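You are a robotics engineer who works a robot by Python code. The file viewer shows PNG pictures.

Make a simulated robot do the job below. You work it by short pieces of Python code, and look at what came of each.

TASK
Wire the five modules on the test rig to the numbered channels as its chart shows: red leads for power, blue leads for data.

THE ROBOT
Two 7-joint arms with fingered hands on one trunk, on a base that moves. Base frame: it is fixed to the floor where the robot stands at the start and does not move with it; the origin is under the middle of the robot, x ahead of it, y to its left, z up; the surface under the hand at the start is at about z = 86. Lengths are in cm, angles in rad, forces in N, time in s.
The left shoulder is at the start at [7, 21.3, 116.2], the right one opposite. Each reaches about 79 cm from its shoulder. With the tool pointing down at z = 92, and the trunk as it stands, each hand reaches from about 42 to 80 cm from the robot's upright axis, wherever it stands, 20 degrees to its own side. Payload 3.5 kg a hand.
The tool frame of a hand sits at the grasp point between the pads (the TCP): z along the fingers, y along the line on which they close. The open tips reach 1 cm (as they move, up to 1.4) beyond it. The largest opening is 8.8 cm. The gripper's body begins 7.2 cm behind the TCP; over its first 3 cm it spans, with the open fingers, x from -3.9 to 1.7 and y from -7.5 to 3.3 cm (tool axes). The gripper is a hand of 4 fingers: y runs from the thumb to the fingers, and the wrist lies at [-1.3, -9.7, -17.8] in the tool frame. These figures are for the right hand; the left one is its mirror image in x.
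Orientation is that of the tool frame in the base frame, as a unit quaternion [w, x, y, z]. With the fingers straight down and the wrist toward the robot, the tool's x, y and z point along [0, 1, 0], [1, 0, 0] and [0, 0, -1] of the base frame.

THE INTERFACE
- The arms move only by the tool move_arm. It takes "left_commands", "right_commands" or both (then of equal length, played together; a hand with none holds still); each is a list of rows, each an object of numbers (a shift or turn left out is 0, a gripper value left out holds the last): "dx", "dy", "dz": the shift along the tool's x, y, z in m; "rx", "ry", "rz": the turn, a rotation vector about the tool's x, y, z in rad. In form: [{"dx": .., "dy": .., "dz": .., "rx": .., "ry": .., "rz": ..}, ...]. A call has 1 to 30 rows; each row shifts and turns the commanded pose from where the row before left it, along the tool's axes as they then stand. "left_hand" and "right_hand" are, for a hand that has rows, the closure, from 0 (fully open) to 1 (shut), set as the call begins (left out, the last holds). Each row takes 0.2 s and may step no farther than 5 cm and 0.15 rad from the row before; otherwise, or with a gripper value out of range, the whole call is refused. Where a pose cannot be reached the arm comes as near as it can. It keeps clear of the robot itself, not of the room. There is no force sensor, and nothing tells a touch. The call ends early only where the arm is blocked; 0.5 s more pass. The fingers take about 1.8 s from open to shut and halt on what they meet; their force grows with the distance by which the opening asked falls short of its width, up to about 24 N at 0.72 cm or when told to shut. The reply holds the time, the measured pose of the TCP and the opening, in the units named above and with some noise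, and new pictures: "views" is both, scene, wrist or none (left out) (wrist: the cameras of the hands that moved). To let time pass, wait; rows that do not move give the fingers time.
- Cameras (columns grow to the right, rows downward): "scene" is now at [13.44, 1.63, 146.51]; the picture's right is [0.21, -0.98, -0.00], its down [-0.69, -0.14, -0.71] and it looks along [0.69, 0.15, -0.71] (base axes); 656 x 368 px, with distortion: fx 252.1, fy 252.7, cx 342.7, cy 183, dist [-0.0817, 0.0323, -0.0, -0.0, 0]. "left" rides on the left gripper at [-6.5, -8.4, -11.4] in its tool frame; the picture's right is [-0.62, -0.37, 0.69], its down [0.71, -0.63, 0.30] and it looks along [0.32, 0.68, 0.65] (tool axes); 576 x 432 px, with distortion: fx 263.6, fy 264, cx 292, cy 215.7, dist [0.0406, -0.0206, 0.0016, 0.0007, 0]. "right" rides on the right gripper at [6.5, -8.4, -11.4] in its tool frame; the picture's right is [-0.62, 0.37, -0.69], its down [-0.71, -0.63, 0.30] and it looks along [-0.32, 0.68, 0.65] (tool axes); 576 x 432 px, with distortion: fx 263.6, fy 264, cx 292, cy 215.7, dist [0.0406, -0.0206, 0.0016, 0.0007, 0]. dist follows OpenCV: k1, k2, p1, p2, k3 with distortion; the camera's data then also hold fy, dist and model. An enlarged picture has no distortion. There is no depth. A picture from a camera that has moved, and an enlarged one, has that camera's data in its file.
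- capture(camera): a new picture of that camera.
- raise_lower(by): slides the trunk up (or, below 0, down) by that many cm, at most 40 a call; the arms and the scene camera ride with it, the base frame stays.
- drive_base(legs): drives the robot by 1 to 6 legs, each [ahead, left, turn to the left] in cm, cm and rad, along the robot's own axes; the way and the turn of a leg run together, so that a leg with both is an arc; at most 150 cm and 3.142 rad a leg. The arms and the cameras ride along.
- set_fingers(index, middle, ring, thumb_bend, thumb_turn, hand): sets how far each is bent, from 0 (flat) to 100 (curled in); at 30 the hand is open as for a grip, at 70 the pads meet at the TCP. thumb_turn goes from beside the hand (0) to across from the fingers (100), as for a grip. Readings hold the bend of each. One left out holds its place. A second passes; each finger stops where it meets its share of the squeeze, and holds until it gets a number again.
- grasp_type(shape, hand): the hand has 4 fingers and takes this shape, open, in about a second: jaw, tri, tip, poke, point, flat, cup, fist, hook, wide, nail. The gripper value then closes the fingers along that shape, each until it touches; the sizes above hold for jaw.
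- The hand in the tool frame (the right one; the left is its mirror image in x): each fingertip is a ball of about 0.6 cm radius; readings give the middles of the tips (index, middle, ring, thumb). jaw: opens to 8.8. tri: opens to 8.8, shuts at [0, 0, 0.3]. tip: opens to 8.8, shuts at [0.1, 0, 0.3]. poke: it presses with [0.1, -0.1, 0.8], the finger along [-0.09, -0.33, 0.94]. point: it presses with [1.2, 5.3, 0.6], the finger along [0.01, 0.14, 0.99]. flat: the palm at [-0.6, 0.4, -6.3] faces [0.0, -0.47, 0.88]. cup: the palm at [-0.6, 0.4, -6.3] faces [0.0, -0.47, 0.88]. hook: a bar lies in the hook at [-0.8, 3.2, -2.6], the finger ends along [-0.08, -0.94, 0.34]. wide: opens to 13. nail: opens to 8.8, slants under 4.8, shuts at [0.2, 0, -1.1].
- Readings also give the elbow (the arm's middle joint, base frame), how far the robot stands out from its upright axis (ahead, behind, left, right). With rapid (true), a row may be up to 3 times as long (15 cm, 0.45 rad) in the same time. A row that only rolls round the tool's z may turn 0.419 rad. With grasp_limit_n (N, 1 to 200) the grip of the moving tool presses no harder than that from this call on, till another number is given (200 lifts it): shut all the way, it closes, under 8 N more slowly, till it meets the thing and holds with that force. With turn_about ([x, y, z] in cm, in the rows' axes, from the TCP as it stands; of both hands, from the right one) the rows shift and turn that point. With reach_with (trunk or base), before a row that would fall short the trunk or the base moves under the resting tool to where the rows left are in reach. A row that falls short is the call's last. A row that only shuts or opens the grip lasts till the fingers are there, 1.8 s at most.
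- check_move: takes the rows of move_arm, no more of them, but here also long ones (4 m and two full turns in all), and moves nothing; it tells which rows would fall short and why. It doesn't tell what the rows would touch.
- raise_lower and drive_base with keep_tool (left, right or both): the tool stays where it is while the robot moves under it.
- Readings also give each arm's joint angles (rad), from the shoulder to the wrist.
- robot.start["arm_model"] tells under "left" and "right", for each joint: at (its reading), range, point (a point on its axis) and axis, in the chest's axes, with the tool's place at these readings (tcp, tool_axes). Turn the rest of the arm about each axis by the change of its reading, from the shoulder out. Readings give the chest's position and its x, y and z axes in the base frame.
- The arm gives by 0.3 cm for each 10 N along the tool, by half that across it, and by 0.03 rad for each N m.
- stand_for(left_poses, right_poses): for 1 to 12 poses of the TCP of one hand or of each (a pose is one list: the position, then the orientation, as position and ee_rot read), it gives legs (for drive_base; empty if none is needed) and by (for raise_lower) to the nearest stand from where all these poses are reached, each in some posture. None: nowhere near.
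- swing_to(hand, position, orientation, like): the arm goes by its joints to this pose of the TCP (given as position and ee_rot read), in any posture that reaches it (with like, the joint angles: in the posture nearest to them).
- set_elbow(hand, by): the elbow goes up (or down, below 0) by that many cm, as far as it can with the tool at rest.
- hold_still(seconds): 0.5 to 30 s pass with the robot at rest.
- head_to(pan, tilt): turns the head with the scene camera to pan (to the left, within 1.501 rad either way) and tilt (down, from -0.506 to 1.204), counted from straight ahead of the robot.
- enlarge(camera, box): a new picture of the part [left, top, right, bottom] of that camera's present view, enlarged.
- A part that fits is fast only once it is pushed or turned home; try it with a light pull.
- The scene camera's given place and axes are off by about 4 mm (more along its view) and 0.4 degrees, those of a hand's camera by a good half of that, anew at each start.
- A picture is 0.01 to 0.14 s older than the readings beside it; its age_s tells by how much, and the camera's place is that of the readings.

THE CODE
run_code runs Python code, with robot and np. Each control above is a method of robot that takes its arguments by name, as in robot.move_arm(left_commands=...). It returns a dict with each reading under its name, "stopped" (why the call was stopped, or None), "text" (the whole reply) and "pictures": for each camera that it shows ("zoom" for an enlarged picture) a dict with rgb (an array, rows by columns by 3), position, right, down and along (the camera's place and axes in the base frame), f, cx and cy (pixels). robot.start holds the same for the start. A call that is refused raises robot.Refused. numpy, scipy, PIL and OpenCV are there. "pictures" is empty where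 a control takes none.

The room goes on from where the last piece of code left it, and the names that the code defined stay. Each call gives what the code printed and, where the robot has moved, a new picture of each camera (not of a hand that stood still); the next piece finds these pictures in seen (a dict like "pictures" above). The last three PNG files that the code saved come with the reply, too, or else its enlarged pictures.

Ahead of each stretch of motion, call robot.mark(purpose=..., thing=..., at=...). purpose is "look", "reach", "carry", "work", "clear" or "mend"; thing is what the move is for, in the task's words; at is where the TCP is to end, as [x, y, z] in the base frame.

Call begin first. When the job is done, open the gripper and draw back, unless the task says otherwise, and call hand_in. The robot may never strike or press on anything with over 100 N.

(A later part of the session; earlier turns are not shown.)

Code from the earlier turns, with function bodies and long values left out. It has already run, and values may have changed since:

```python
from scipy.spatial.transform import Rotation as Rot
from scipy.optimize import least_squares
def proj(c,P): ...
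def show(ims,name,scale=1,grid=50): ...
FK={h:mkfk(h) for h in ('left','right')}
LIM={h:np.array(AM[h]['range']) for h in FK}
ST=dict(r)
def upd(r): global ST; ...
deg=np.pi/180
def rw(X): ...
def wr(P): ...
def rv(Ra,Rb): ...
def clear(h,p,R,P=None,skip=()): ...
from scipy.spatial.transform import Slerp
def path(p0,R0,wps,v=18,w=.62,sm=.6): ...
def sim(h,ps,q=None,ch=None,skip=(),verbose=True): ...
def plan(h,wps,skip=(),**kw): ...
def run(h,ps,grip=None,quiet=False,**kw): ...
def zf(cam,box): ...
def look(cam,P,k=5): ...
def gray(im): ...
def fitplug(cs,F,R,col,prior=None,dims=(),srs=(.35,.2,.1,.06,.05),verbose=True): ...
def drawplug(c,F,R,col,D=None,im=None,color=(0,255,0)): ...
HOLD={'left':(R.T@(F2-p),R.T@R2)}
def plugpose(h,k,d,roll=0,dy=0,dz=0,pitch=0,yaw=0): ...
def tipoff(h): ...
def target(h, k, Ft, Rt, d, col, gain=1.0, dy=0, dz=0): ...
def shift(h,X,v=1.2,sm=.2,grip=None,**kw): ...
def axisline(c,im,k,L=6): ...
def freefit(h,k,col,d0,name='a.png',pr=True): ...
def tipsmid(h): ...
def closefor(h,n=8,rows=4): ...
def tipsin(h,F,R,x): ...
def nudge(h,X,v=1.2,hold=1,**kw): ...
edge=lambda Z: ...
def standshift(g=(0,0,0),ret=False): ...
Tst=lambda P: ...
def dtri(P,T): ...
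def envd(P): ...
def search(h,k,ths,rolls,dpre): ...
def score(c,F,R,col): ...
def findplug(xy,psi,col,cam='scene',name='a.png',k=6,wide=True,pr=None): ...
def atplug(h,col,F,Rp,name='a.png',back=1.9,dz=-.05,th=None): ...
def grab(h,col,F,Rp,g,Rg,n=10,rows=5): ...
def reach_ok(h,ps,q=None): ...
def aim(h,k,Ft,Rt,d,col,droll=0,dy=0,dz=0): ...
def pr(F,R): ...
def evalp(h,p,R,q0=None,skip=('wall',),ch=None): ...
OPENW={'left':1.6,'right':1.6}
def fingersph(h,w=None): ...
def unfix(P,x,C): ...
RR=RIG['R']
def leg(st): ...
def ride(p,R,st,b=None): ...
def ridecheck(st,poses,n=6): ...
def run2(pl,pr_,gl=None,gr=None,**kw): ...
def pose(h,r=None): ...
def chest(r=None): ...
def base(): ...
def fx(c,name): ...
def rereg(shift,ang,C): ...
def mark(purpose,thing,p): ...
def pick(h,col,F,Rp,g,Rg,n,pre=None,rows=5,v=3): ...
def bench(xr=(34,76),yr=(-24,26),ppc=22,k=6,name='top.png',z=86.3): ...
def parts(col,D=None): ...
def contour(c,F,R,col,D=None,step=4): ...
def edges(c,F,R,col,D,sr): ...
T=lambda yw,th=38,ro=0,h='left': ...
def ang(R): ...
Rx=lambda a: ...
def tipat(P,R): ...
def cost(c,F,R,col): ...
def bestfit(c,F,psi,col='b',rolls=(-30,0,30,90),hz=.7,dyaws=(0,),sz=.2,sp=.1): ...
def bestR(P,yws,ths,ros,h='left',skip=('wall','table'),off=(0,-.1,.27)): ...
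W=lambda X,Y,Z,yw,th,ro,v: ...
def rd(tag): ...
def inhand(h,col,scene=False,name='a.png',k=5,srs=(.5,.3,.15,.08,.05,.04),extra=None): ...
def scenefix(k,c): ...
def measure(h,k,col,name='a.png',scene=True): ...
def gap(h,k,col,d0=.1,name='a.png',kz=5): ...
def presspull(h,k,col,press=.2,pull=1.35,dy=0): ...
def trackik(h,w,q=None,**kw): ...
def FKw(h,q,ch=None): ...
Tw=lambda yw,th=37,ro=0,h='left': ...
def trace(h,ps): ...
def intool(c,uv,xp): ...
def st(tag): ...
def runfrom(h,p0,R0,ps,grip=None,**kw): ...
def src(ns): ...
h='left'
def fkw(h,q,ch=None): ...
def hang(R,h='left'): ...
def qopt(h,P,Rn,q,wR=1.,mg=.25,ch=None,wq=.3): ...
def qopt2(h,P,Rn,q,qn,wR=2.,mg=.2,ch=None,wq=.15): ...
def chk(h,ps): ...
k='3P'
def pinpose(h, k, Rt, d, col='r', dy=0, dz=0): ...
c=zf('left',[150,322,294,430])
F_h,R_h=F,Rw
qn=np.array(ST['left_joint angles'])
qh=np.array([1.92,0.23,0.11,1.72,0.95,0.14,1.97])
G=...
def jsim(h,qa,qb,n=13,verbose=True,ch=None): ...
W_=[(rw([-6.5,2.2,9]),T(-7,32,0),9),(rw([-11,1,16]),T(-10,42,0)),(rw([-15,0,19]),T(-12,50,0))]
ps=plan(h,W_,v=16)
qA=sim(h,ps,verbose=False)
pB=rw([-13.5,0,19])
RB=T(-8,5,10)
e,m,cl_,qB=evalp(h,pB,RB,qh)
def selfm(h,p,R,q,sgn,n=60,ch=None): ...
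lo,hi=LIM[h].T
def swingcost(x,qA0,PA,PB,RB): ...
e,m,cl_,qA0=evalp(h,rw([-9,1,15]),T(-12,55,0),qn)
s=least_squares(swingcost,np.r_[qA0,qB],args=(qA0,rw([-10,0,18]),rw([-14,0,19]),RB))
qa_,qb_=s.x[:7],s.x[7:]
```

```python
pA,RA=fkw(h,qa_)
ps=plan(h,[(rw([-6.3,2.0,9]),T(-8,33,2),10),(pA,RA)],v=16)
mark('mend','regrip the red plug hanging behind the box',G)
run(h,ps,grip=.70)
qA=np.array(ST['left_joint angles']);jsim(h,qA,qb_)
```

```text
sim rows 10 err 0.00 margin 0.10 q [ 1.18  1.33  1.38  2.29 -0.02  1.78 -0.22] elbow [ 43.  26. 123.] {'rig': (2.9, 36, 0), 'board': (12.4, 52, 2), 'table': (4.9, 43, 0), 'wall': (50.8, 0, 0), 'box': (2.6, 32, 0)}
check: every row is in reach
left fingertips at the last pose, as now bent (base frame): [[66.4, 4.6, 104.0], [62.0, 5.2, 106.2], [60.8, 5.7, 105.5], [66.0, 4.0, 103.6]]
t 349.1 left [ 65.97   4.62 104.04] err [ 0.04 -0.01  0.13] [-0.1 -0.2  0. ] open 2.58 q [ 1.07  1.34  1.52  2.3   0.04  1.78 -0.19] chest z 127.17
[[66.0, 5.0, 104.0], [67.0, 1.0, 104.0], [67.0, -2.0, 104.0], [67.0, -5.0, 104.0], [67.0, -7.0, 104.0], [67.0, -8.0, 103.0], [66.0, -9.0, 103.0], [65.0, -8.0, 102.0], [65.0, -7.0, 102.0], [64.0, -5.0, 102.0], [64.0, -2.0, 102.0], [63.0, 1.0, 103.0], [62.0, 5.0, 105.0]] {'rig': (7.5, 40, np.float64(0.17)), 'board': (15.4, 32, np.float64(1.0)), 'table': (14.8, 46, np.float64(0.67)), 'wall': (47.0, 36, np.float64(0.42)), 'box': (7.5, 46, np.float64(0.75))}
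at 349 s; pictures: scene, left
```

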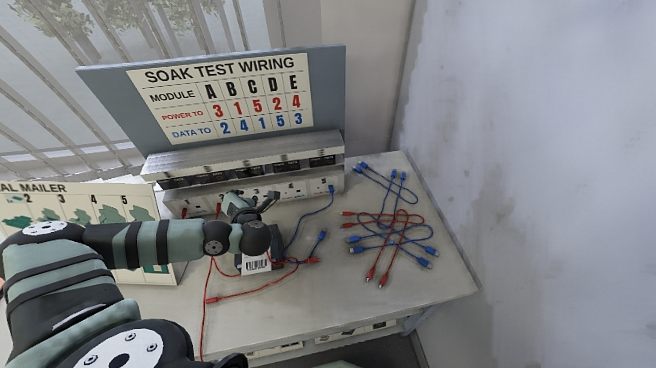

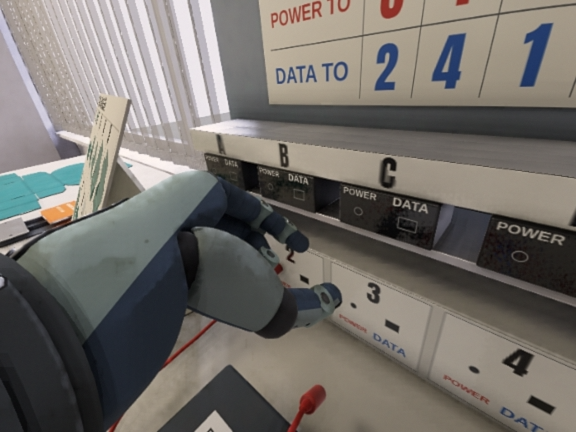

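```python
cA=look('left',[F_h-R_h[:,0]*1.5],5);cF=zf('left',[200,180,380,345])
F_,R_,_=fitplug([cA],F_h,R_h,'r',srs=(.8,.5,.3,.15,.08,.05),verbose=False);print(wr(F_).round(2),ang(R_),cost(cA,F_,R_,'r'))
def R2q(R): 
    x,y,z,w=Rot.from_matrix(R).as_quat();return [float(w),float(x),float(y),float(z)]
def swing(h,p,R,like):
    r=upd(robot.swing_to(hand=h,position=[float(v) for v in p],orientation=R2q(R),like=[float(v) for v in like]))
    print('t',r['time'],pose(h)[0],hang(pose(h)[1],h),np.round(ST[h+'_joint angles'],2),r['stopped']);return r
pB,RB_=fkw(h,qb_);swing(h,pB,RB_,qb_)
show([drawplug(cA,F_,R_,'r'),cF],'a.png',scale=1.3,grid=0)
```

```text
[-9.01  0.39  3.46] yaw 12.6 pitch -43.8 roll 2.6 86.69579088212795
t 352.4 [ 62.18   4.72 104.62] yaw -19 th 19 roll -21 [2.51 1.07 0.49 2.17 1.28 0.17 1.15] None
at 352 s; pictures: scene, left, a.png
```

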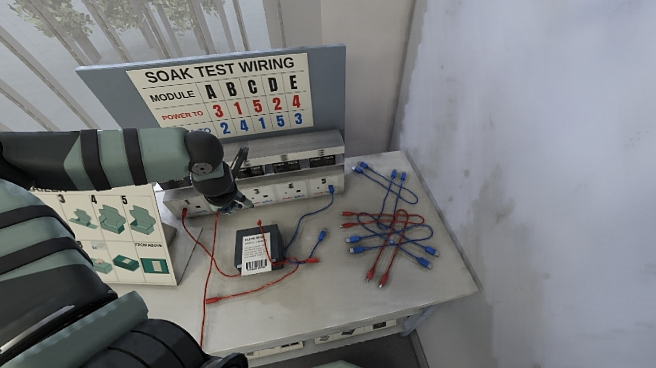

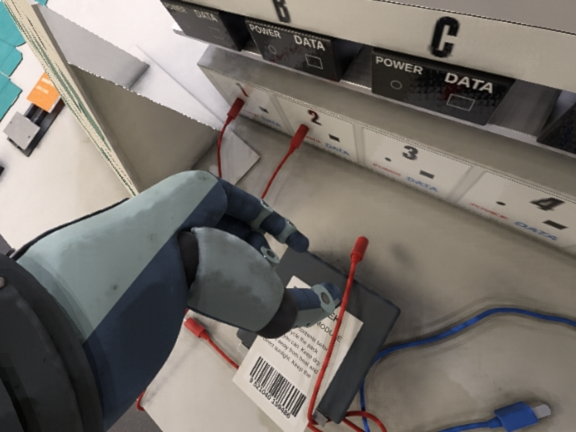

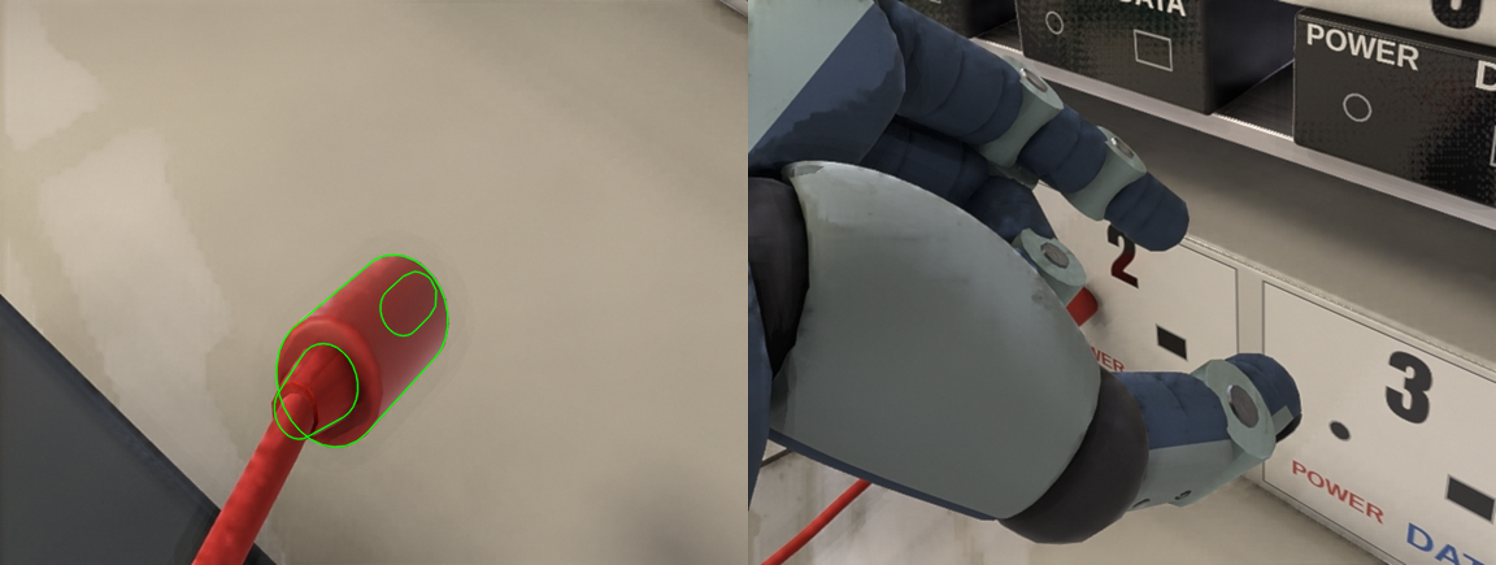

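```python
cB=look('left',[F_h-R_h[:,0]*1.5],6);cS=look('scene',[F_h-R_h[:,0]*1.5],6)
F_,R_,_=fitplug([c,cA,cB],F_h,R_h,'r',srs=(.6,.4,.25,.15,.08,.05),verbose=False);print(wr(F_).round(2),ang(R_),[round(cost(a,F_,R_,'r')) for a in (c,cA,cB,cS)])
show([drawplug(a,F_,R_,'r') for a in (cB,cS)],'a.png',scale=1.2,grid=0)
F_h,R_h=F_,R_;G=F_h-R_h[:,0]*1.75
Rg=T(-7,-7,12);print('oblique',np.arcsin(Rg[:,1]@R_h[:,0])/deg)
ft=np.array(ST['left_fingertips'])[[0,3]];print(ft)
g=G-Rg@np.array([-.1,-.12,.33])
ps=plan(h,[(g-Rg[:,2]*7+RR@[-1.5,0,0],T(-8,-2,6)),(g-Rg[:,2]*2.0,Rg,8)],v=15);trace(h,ps)
```

```text
[-9.11  0.15  4.06] yaw 13.2 pitch -45.4 roll 3.0 [132, 11, 66, 16]
oblique 5.150226750414022
[[ 0.    1.87  0.44]
 [ 0.01 -1.99  0.21]]
sim rows 12 err 0.00 margin 0.21 q [ 1.77  0.01  0.03  1.27  1.08 -0.68  1.29] elbow [ 50.  -8. 130.] {'rig': (1.1, 36, 10), 'board': (15.4, 32, 0), 'table': (7.2, 43, 11), 'wall': (39.4, 49, 10), 'box': (2.1, 43, 10)}
check: every row is in reach
left fingertips at the last pose, as now bent (base frame): [[65.8, 6.1, 93.7], [65.5, 3.1, 97.6], [64.2, 2.6, 98.4], [65.7, 2.3, 93.1]]
0.21/4 0.24/4 0.26/4 0.27/4 0.27/4 0.27/4 0.27/4 0.29/4 0.32/4 0.34/4 0.37/4 0.39/4
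at 352 s; pictures: scene, a.png
```

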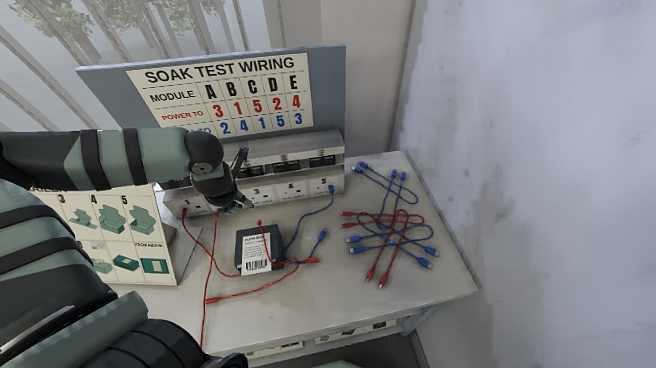

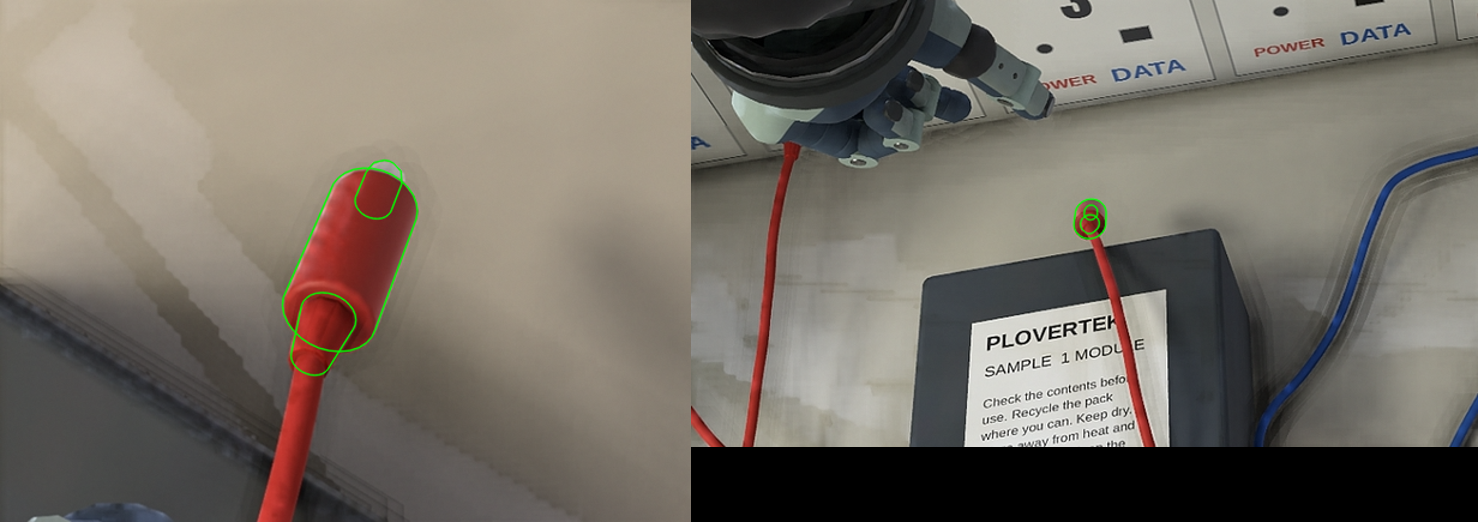

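```python
run(h,ps)
cC=look('left',[F_h-R_h[:,0]*1.3],4)
F_,R_,_=fitplug([cC],F_h,R_h,'r',srs=(.4,.25,.15,.08,.05),verbose=False);print('single',wr(F_).round(2),ang(R_),cost(cC,F_,R_,'r'))
F2_,R2_,_=fitplug([cC,cC,c,cB],F_,R_,'r',srs=(.25,.15,.1),verbose=False);print('multi',wr(F2_).round(2),ang(R2_))
p,R=pose(h);print('tips in plug frame',((np.array(ST['left_fingertips'])[[0,3]]@R.T+p-F_)@R_).round(2).tolist())
show([drawplug(cC,F_,R_,'r')],'a.png',scale=1.5,grid=0)
```

```text
t 355.2 left [65.79  4.21 93.71] err [ 0.07 -0.04  0.01] [ 0.  -0.2 -0.2] open 2.59 q [ 1.76  0.09  0.16  1.24  1.22 -0.59  1.22] chest z 127.22
single [-9.83  0.8   3.34] yaw 74.7 pitch -56.8 roll 53.8 51.12498909188489
multi [-9.59  0.51  3.59] yaw 43.1 pitch -55.2 roll 27.3
tips in plug frame [[-3.27, 2.36, 1.43], [-4.86, -0.79, -0.16]]
at 355 s; pictures: scene, left, a.png
```

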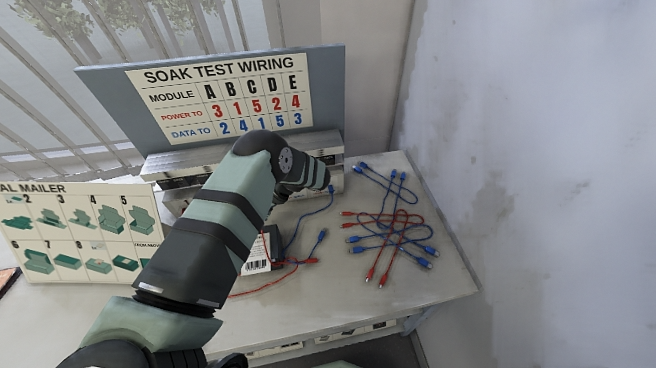

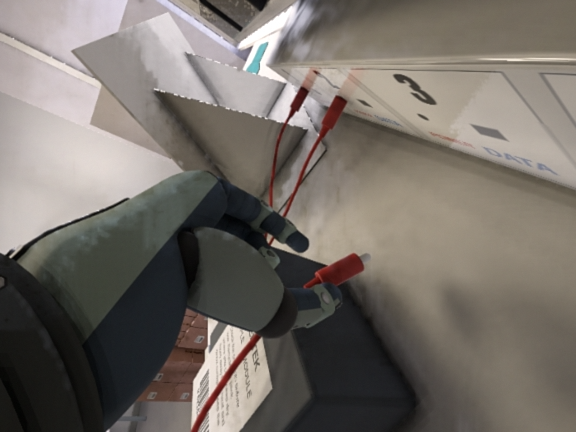

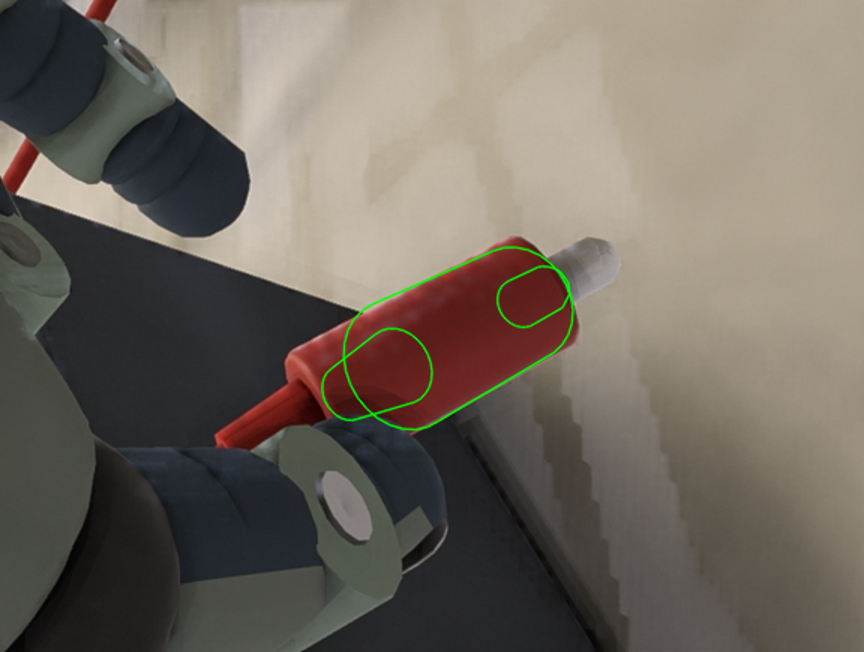

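```python
res_=[]
for dx in (-.4,0,.4):
  for dz in (-.4,0,.4):
    F_,R_,_=fitplug([cC],F_h+R_h[:,0]*dx+R_h[:,2]*dz,R_h,'r',prior=lambda F,R:np.r_[rv(R_h,R)/.05,(F-F_h)/.6],srs=(.4,.25,.15,.08,.05),verbose=False);res_.append((cost(cC,F_,R_,'r'),F_,R_))
res_.sort(key=lambda o:-o[0])
for s_,F_,R_ in res_[:4]: print(round(s_),wr(F_).round(2),ang(R_))
_,F_,R_=res_[0]
print('tips in plug frame',((np.array(ST['left_fingertips'])[[0,3]]@R.T+p-F_)@R_).round(2).tolist())
show([drawplug(cC,F_,R_,'r',im=drawplug(cC,F_h,R_h,'r',color=(0,0,255)))],'a.png',scale=1.5,grid=0)
```

```text
98 [-9.27  0.05  3.98] yaw 14.2 pitch -46.2 roll 3.7
97 [-9.27  0.04  3.98] yaw 14.0 pitch -46.1 roll 3.6
96 [-9.28  0.06  3.97] yaw 14.0 pitch -46.0 roll 3.6
96 [-9.28  0.06  3.97] yaw 14.0 pitch -46.1 roll 3.6
tips in plug frame [[-2.82, 1.57, 2.17], [-3.34, -2.09, 1.03]]
at 355 s; pictures: a.png
```

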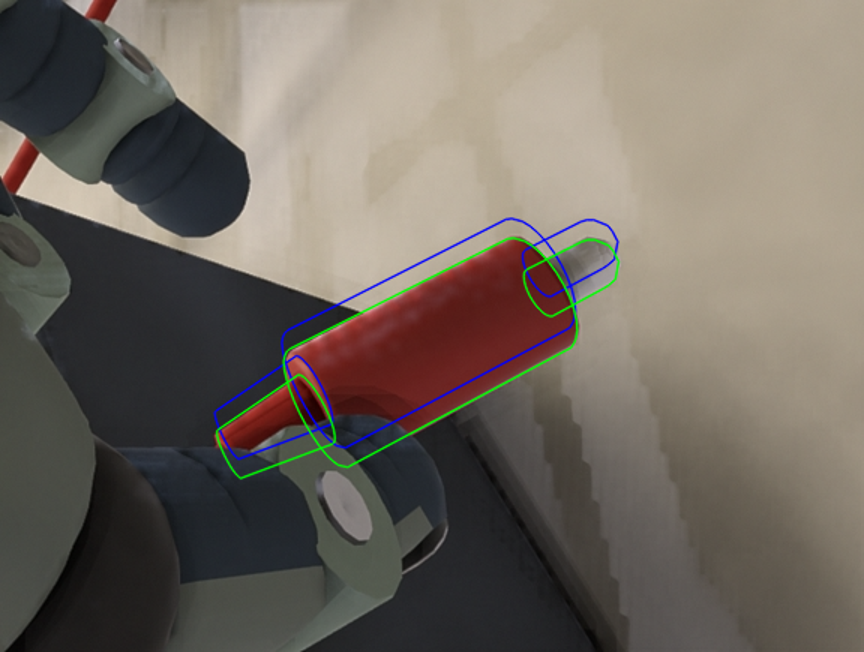

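```python
F_h,R_h=F_,R_;G=F_h-R_h[:,0]*1.75-R_h[:,2]*.08
Rg=T(-6,-7,14);print('oblique',np.arcsin(Rg[:,1]@R_h[:,0])/deg)
g=G-Rg@np.array([-.05,-.12,.34]);print(clear(h,g,Rg))
p,R=pose(h);run(h,path(p,R,[(g,Rg)],v=3.5,sm=.2))
def fst(h):
    ft=np.array(ST[h+'_fingertips'])[[0,3]];print(' open',ST[h+'_opening'],'tips',ft.round(2).tolist(),'dist %.2f'%np.linalg.norm(ft[0]-ft[1]),'bend',ST[h+'_bend'],'t',ST['time'])
fst(h)
cC=look('left',[F_h-R_h[:,0]*1.3],4)
F_,R_,_=fitplug([cC],F_h,R_h,'r',prior=lambda F,R:np.r_[rv(R_h,R)/.05,(F-F_h)/.3],srs=(.25,.15,.08,.05),verbose=False);print(wr(F_).round(2),ang(R_),cost(cC,F_,R_,'r'))
p,R=pose(h);print('tips in plug frame',((np.array(ST['left_fingertips'])[[0,3]]@R.T+p-F_)@R_).round(2).tolist())
show([drawplug(cC,F_,R_,'r')],'a.png',scale=1.5,grid=0)
```

```text
oblique 3.2963921968046224
{'rig': (1.2, 36), 'board': (20.6, 41), 'table': (5.1, 43), 'wall': (44.0, 0), 'box': (0.7, 46)}
t 356.5 left [65.49  4.47 91.56] err [ 0.14 -0.04 -0.08] [ 0.2 -0.2  0.5] open 2.59 q [ 1.68  0.06  0.14  1.18  1.22 -0.6   1.23] chest z 127.22
 open 2.59 tips [[0.0, 1.87, 0.44], [0.01, -1.99, 0.21]] dist 3.87 bend [57.0, 93.0, 95.0, 57.0, 100.0] t 356.5
[-9.13  0.21  3.91] yaw 17.4 pitch -46.3 roll 6.1 109.54570220660082
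tips in plug frame [[-1.56, 1.75, 0.47], [-2.11, -1.88, -0.74]]
at 357 s; pictures: scene, left, a.png
```

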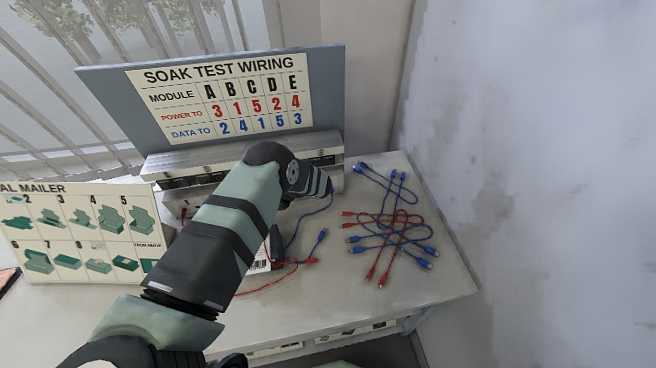

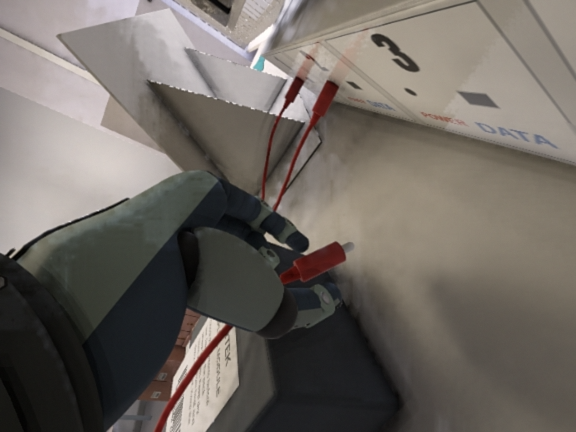

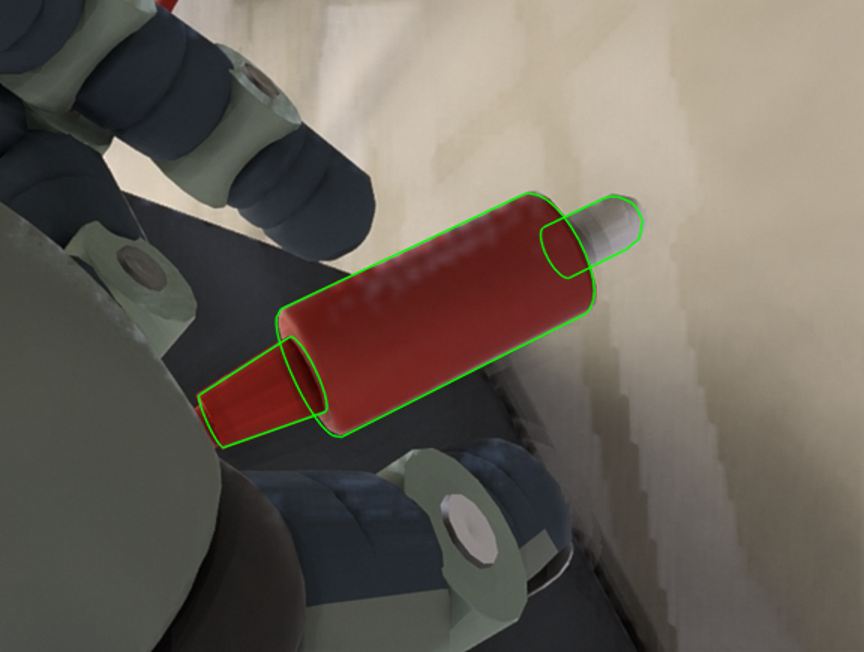

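```python
F_h,R_h=F_,R_
r=upd(robot.move_arm(left_commands=[{}]*4,left_hand=.88,grasp_limit_n=200));fst(h)
p,R=pose(h);HOLD[h]=(R.T@(F_h-p),R.T@R_h)
_=inhand(h,'r',srs=(.25,.15,.08,.05,.04));print(tipoff(h))
```

```text
open 0.99 tips [[-0.03, 1.02, 0.33], [-0.05, -1.22, 0.3]] dist 2.24 bend [66.0, 96.0, 98.0, 65.0, 100.0] t 358.2
 in tool [-1.37  0.01  1.37] was [-1.37  0.23  1.53] tilt 40.8 yaw 1.4 roll 20.8 open 0.99 tipdist 2.24 score [0.83 0.  ] edges 111
[[-1.67, 1.01, 0.28], [-1.73, -1.09, -0.48]]
at 358 s; pictures: scene, left, a.png
```

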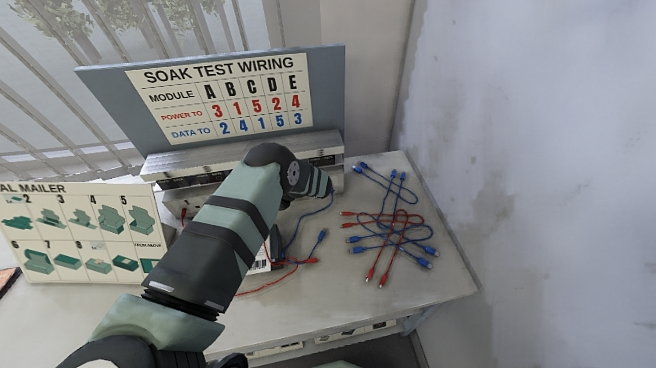

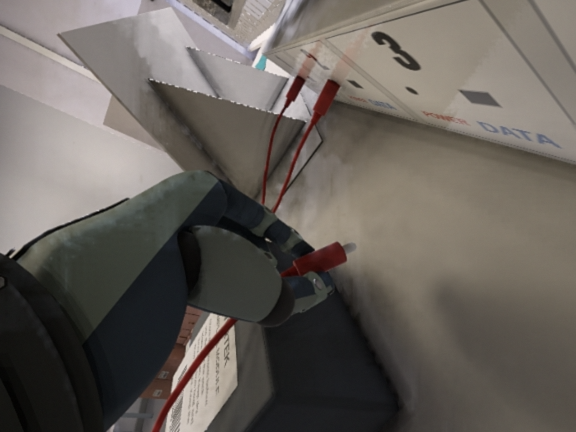

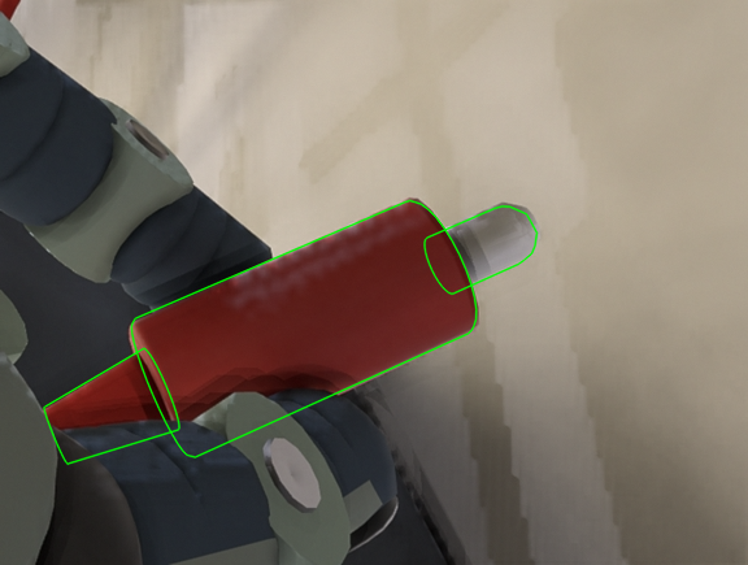

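```python
def unroll(h):
    f,Q=HOLD[h];a=Q[:,0];y=np.array([0,1.,0])*np.sign(Q[1,1]);y=y-a*(a@y);y/=np.linalg.norm(y);HOLD[h]=(f,np.array([a,y,np.cross(a,y)]).T)
unroll(h);print(tipoff(h));OPENW['left']=1.3
pg,Rt=plugpose(h,k,2.2,roll=-3*deg,pitch=-1*deg);print(hang(Rt))
p,R=pose(h);mid_=(p+pg)/2+[0,0,1.0];Rm=Slerp([0,1],Rot.from_matrix([R,Rt]))(.5).as_matrix()
mark('carry','red lead plug to channel 3 POWER',pg)
ps=plan(h,[(mid_,Rm),(pg,Rt)],v=6,w=.5);trace(h,ps)
```

```text
[[-1.67, 1.05, -0.09], [-1.73, -1.19, -0.06]]
yaw 4 th 40 roll -3
sim rows 12 err 0.00 margin 0.28 q [1.79 0.25 0.14 1.61 0.96 0.24 2.11] elbow [ 52.  -2. 131.] {'rig': (1.2, 36, 0), 'board': (18.7, 32, 10), 'table': (4.6, 46, 10), 'wall': (38.8, 49, 0), 'box': (0.7, 46, 0)}
check: every row is in reach
left fingertips at the last pose, as now bent (base frame): [[71.5, 8.6, 91.1], [68.0, 7.1, 94.2], [66.5, 6.7, 93.8], [71.5, 6.4, 91.2]]
0.28/4 0.33/4 0.37/4 0.41/4 0.44/4 0.46/4 0.48/4 0.50/4 0.51/4 0.51/4 0.51/4 0.50/4
at 358 s; pictures: scene
```

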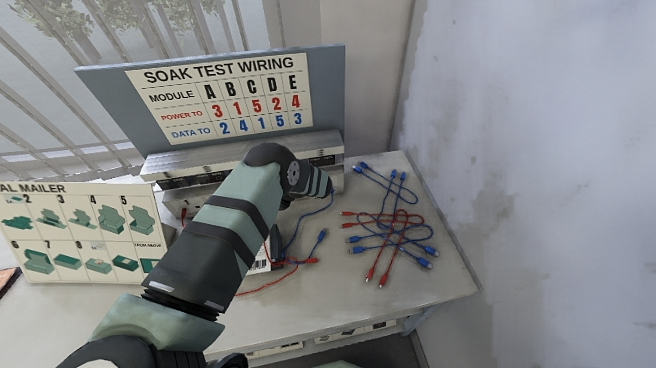

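```python
run(h,ps);fst(h);Ft,Rt_=measure(h,k,'r')
```

```text
t 361.1 left [71.3   7.64 91.23] err [-0.16  0.13 -0.03] [-0.2  0.1 -0. ] open 1.08 q [1.78 0.32 0.23 1.62 1.05 0.3  2.07] chest z 127.22
 open 1.08 tips [[-0.07, 1.06, 0.31], [0.0, -1.2, 0.3]] dist 2.26 bend [65.0, 93.0, 95.0, 66.0, 100.0] t 361.1
 in tool [-1.33 -0.02  1.42] was [-1.37  0.01  1.37] tilt 40.8 yaw 0.0 roll -0.0 open 1.08 tipdist 2.26 score [0. 0.] edges 0
 hand front [-2.38  0.16 -0.06] tip [-1.41  0.14 -0.07] yaw -1.4 pitch -1.0 roll -2.9 tips [[-1.68, 1.08, 0.02], [-1.74, -1.18, -0.02]]
at 361 s; pictures: scene, left, a.png
```

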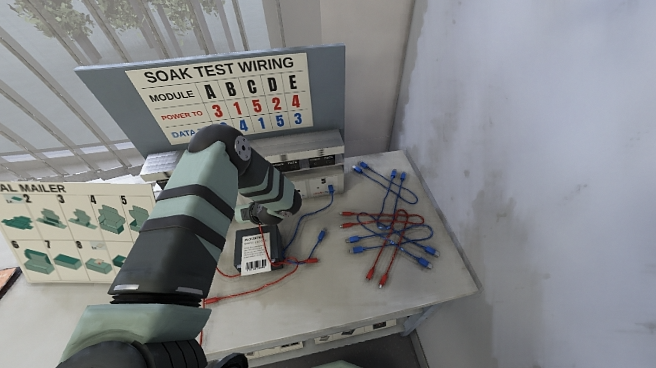

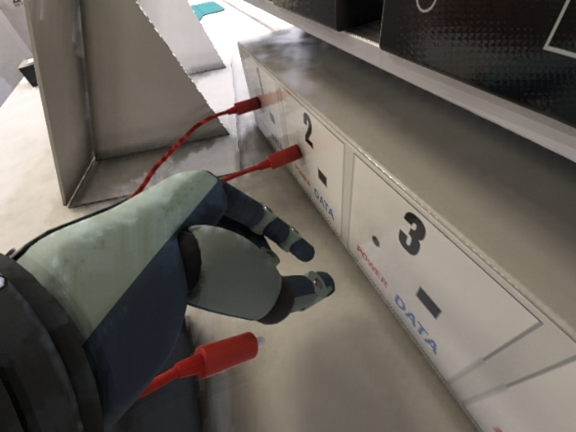

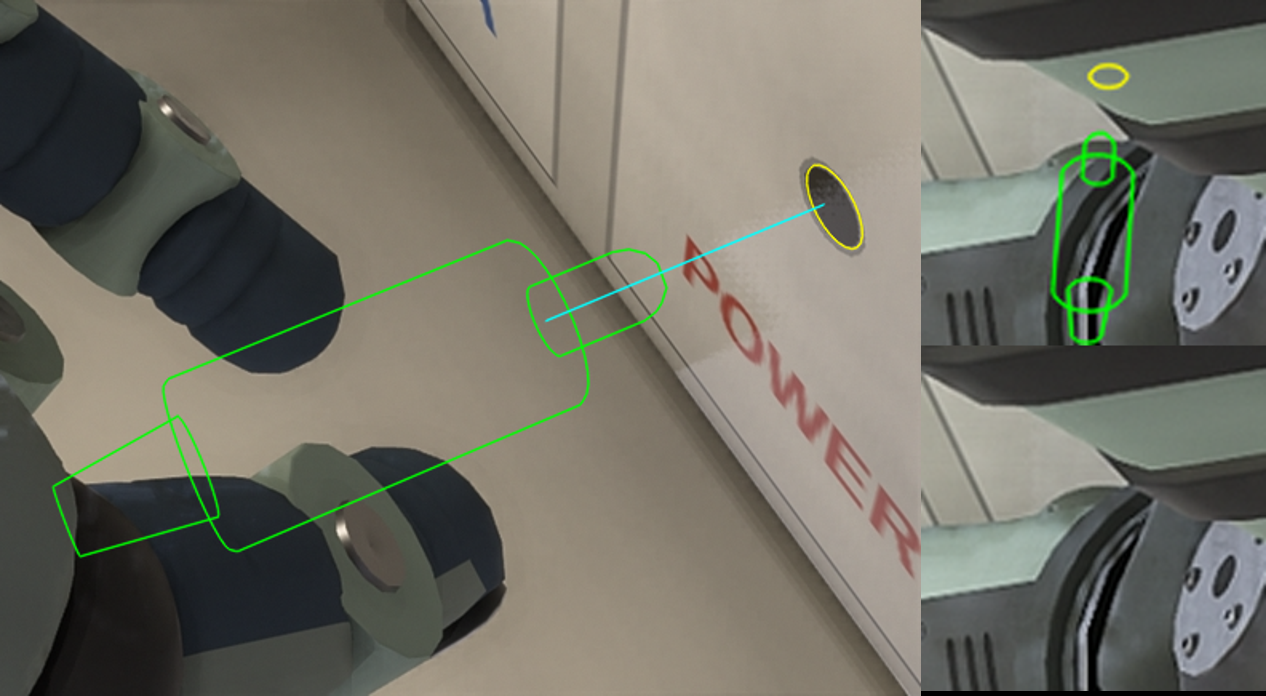

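```python
def hangfit(c,F0,R0,col='r',sR=.25,sF=1.5,offs=(-.5,0,.5),pitches=(0,)):
    res_=[]
    for dx in offs:
      for dz in offs:
       for pt in pitches:
        R1=R0@Rot.from_euler('y',-pt*deg).as_matrix()
        F_,R_,_=fitplug(c if isinstance(c,list) else [c],F0+R0[:,0]*dx+R0[:,2]*dz,R1,col,prior=lambda F,R:np.r_[rv(R0,R)/sR,(F-F0)/sF],srs=(.5,.3,.15,.08,.05),verbose=False);res_.append((sum(cost(a,F_,R_,col) for a in (c if isinstance(c,list) else [c])),F_,R_))
    res_.sort(key=lambda o:-o[0])
    for s_,F_,R_ in res_[:3]: print(' ',round(s_),wr(F_).round(2),ang(R_))
    return res_[0][1:]
c=zf('left',[150,305,294,413]);F_,R_=hangfit(c,F_h,R_h)
show([drawplug(c,F_,R_,'r')],'a.png',scale=1.5,grid=0)
cs=bench((40,70),(-20,20),ppc=24,k=6)
```

```text
150 [-8.85  0.23  3.87] yaw 10.4 pitch -41.4 roll 1.2
  150 [-8.85  0.23  3.87] yaw 10.4 pitch -41.3 roll 1.1
  148 [-8.85  0.22  3.87] yaw 10.3 pitch -41.3 roll 1.1
at 361 s; pictures: a.png, top.png
```

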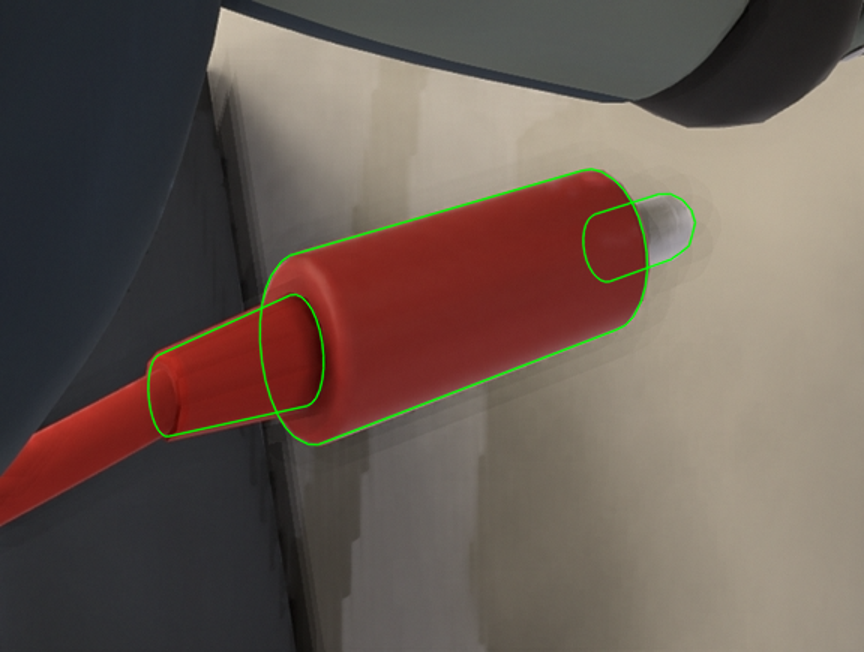

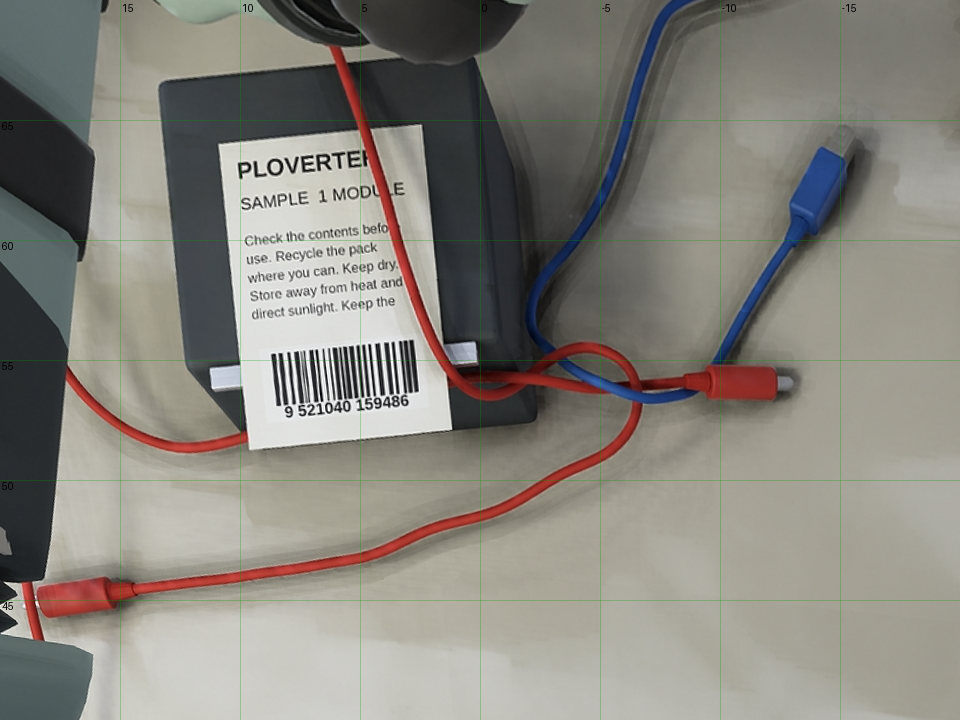

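```python
c0=fx(robot.capture(camera='scene')['pictures']['scene'],'scene');u=proj(c0,[[54,-3,86.3]])[0];print(u)
cz=zf('scene',[u[0]-45,u[1]-27,u[0]+45,u[1]+24]);show([cz],'a.png',scale=2.2,grid=50)
```

```text
[285.452 263.064]
at 361 s; pictures: a.png
```

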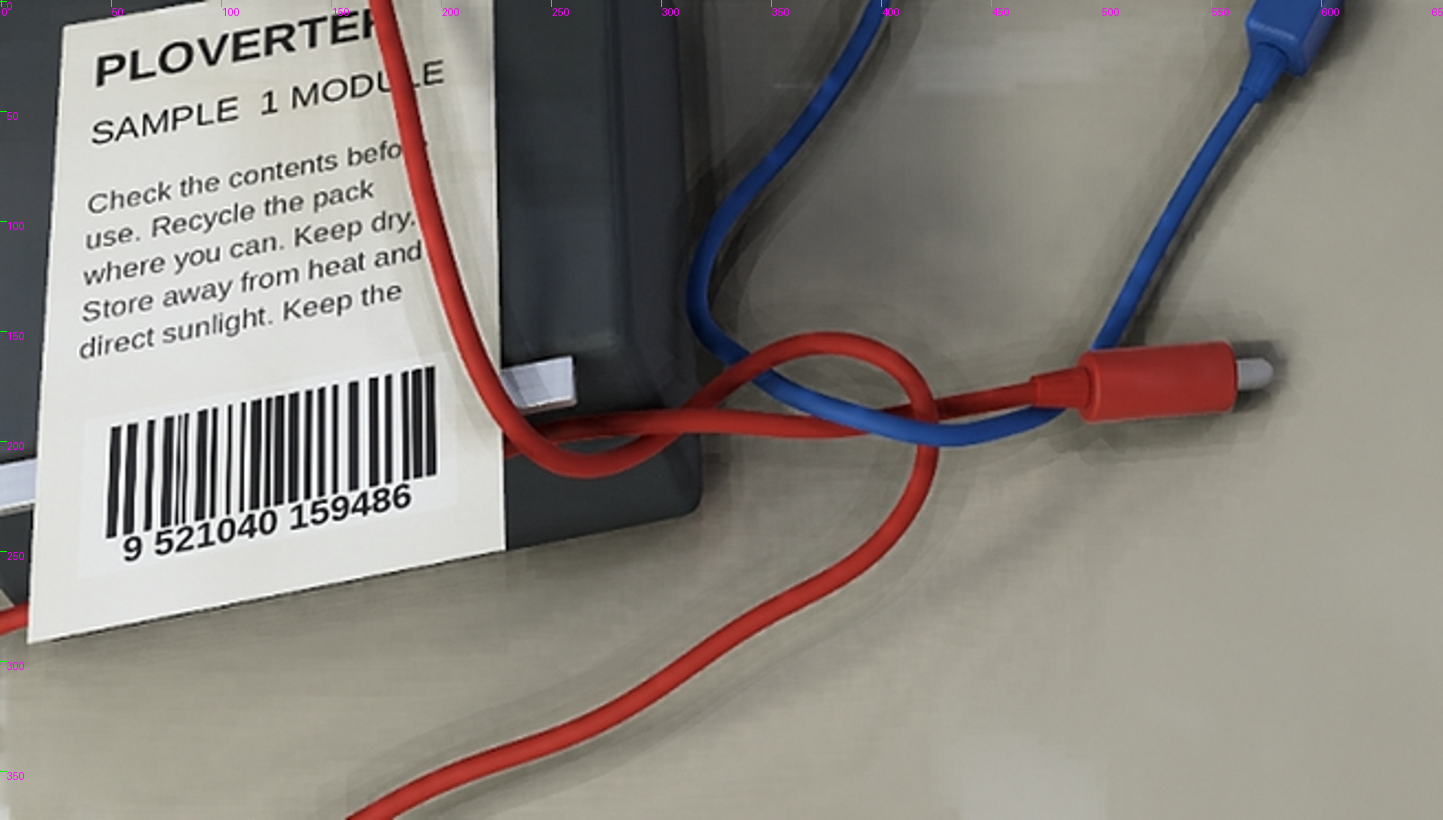

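```python
F_h,R_h=F_,R_;G=F_h-R_h[:,0]*1.75-R_h[:,2]*.08
Rg=T(-5,-5,11);print('oblique',np.arcsin(Rg[:,1]@R_h[:,0])/deg)
g=G-Rg@np.array([-.05,-.12,.33]);OPENW['left']=2.6
p,R=pose(h);Rm=Slerp([0,1],Rot.from_matrix([R,Rg]))(.45).as_matrix()
mark('mend','regrip the red plug hanging behind the box',g)
ps=plan(h,[(rw([-6.3,1.2,8.3]),Rm),(g-Rg[:,2]*2.4+RR@[.3,0,0],Rg),(g,Rg,4)],v=9,w=.6,sm=.4)
```

```text
oblique 3.9850643671356742
sim rows 12 err 0.00 margin 0.39 q [ 1.73  0.03  0.01  1.27  1.   -0.66  1.39] elbow [ 51.  -8. 129.] {'rig': (0.7, 36, 7), 'board': (18.5, 32, 1), 'table': (4.8, 46, 0), 'wall': (40.0, 49, 7), 'box': (0.5, 46, 11)}
check: every row is in reach
left fingertips at the last pose, as now bent (base frame): [[65.7, 5.8, 91.4], [65.3, 3.7, 95.3], [63.9, 3.2, 96.1], [65.6, 3.6, 90.9]]
at 361 s; pictures: scene
```

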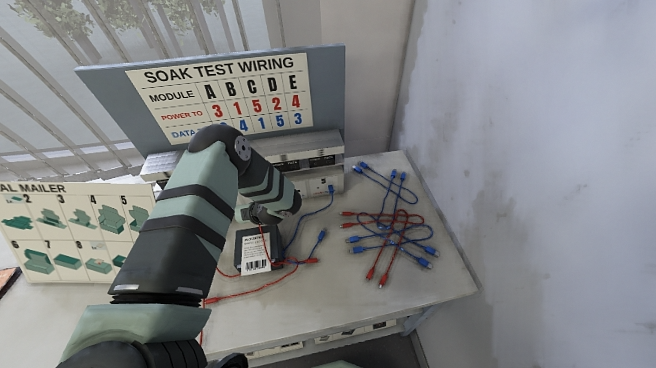

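```python
run(h,ps,grip=.70)
cC=look('left',[F_h-R_h[:,0]*1.3],4);F_,R_=hangfit(cC,F_h,R_h,sR=.06,sF=.4,offs=(-.25,0,.25))
p,R=pose(h);o=(np.array(ST['left_fingertips'])[[0,3]]@R.T+p-F_)@R_;print('tips in plug frame',o.round(2).tolist(),'mid',o.mean(0).round(2))
show([drawplug(cC,F_,R_,'r')],'a.png',scale=1.3,grid=0)
```

```text
t 363.7 left [65.58  4.72 91.54] err [-0.04 -0.08  0.14] [ 0.1 -0.1 -0.1] open 2.59 q [ 1.72  0.11  0.18  1.23  1.19 -0.56  1.28] chest z 127.22
  116 [-8.89  0.11  3.98] yaw 14.3 pitch -44.3 roll 3.9
  116 [-8.89  0.12  3.98] yaw 14.3 pitch -44.3 roll 3.9
  115 [-8.89  0.11  3.98] yaw 14.3 pitch -44.4 roll 3.9
tips in plug frame [[-1.63, 2.05, 0.45], [-2.02, -1.6, -0.71]] mid [-1.82  0.23 -0.13]
at 364 s; pictures: scene, left, a.png
```

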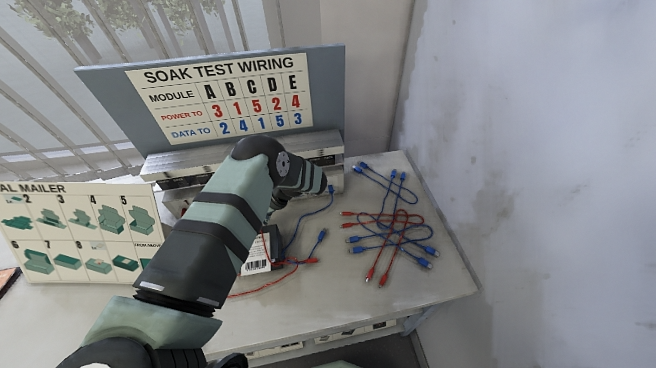

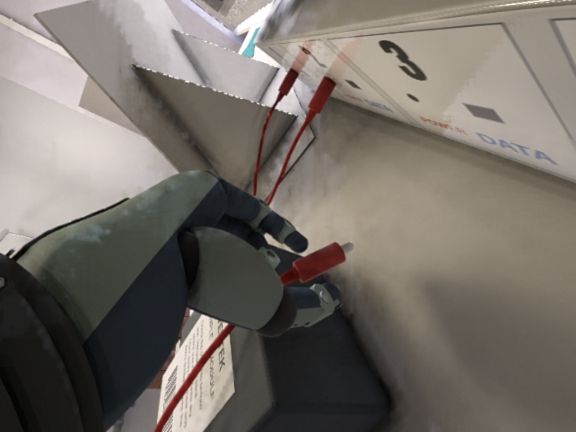

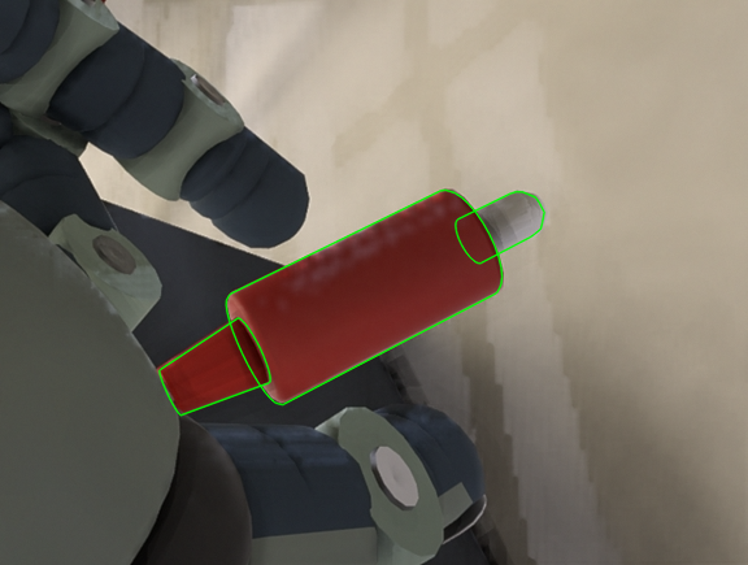

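```python
F_h,R_h=F_,R_
r=upd(robot.move_arm(left_commands=[{}]*3,left_hand=.916));fst(h)
p,R=pose(h);HOLD[h]=(R.T@(F_h-p),R.T@R_h);unroll(h)
_=inhand(h,'r',srs=(.3,.2,.15,.08,.05,.04));unroll(h);print(tipoff(h))
```

```text
open 1.04 tips [[-0.27, 1.01, 0.29], [0.01, -0.9, 0.19]] dist 1.93 bend [67.0, 98.0, 100.0, 66.0, 100.0] t 365.4
 in tool [-1.61 -0.    1.32] was [-1.47 -0.02  1.38] tilt 38.9 yaw -1.0 roll -0.1 open 1.04 tipdist 1.93 score [0.8  0.01] edges 119
[[-1.71, 0.98, -0.04], [-1.96, -0.93, -0.14]]
at 366 s; pictures: scene, left, a.png
```

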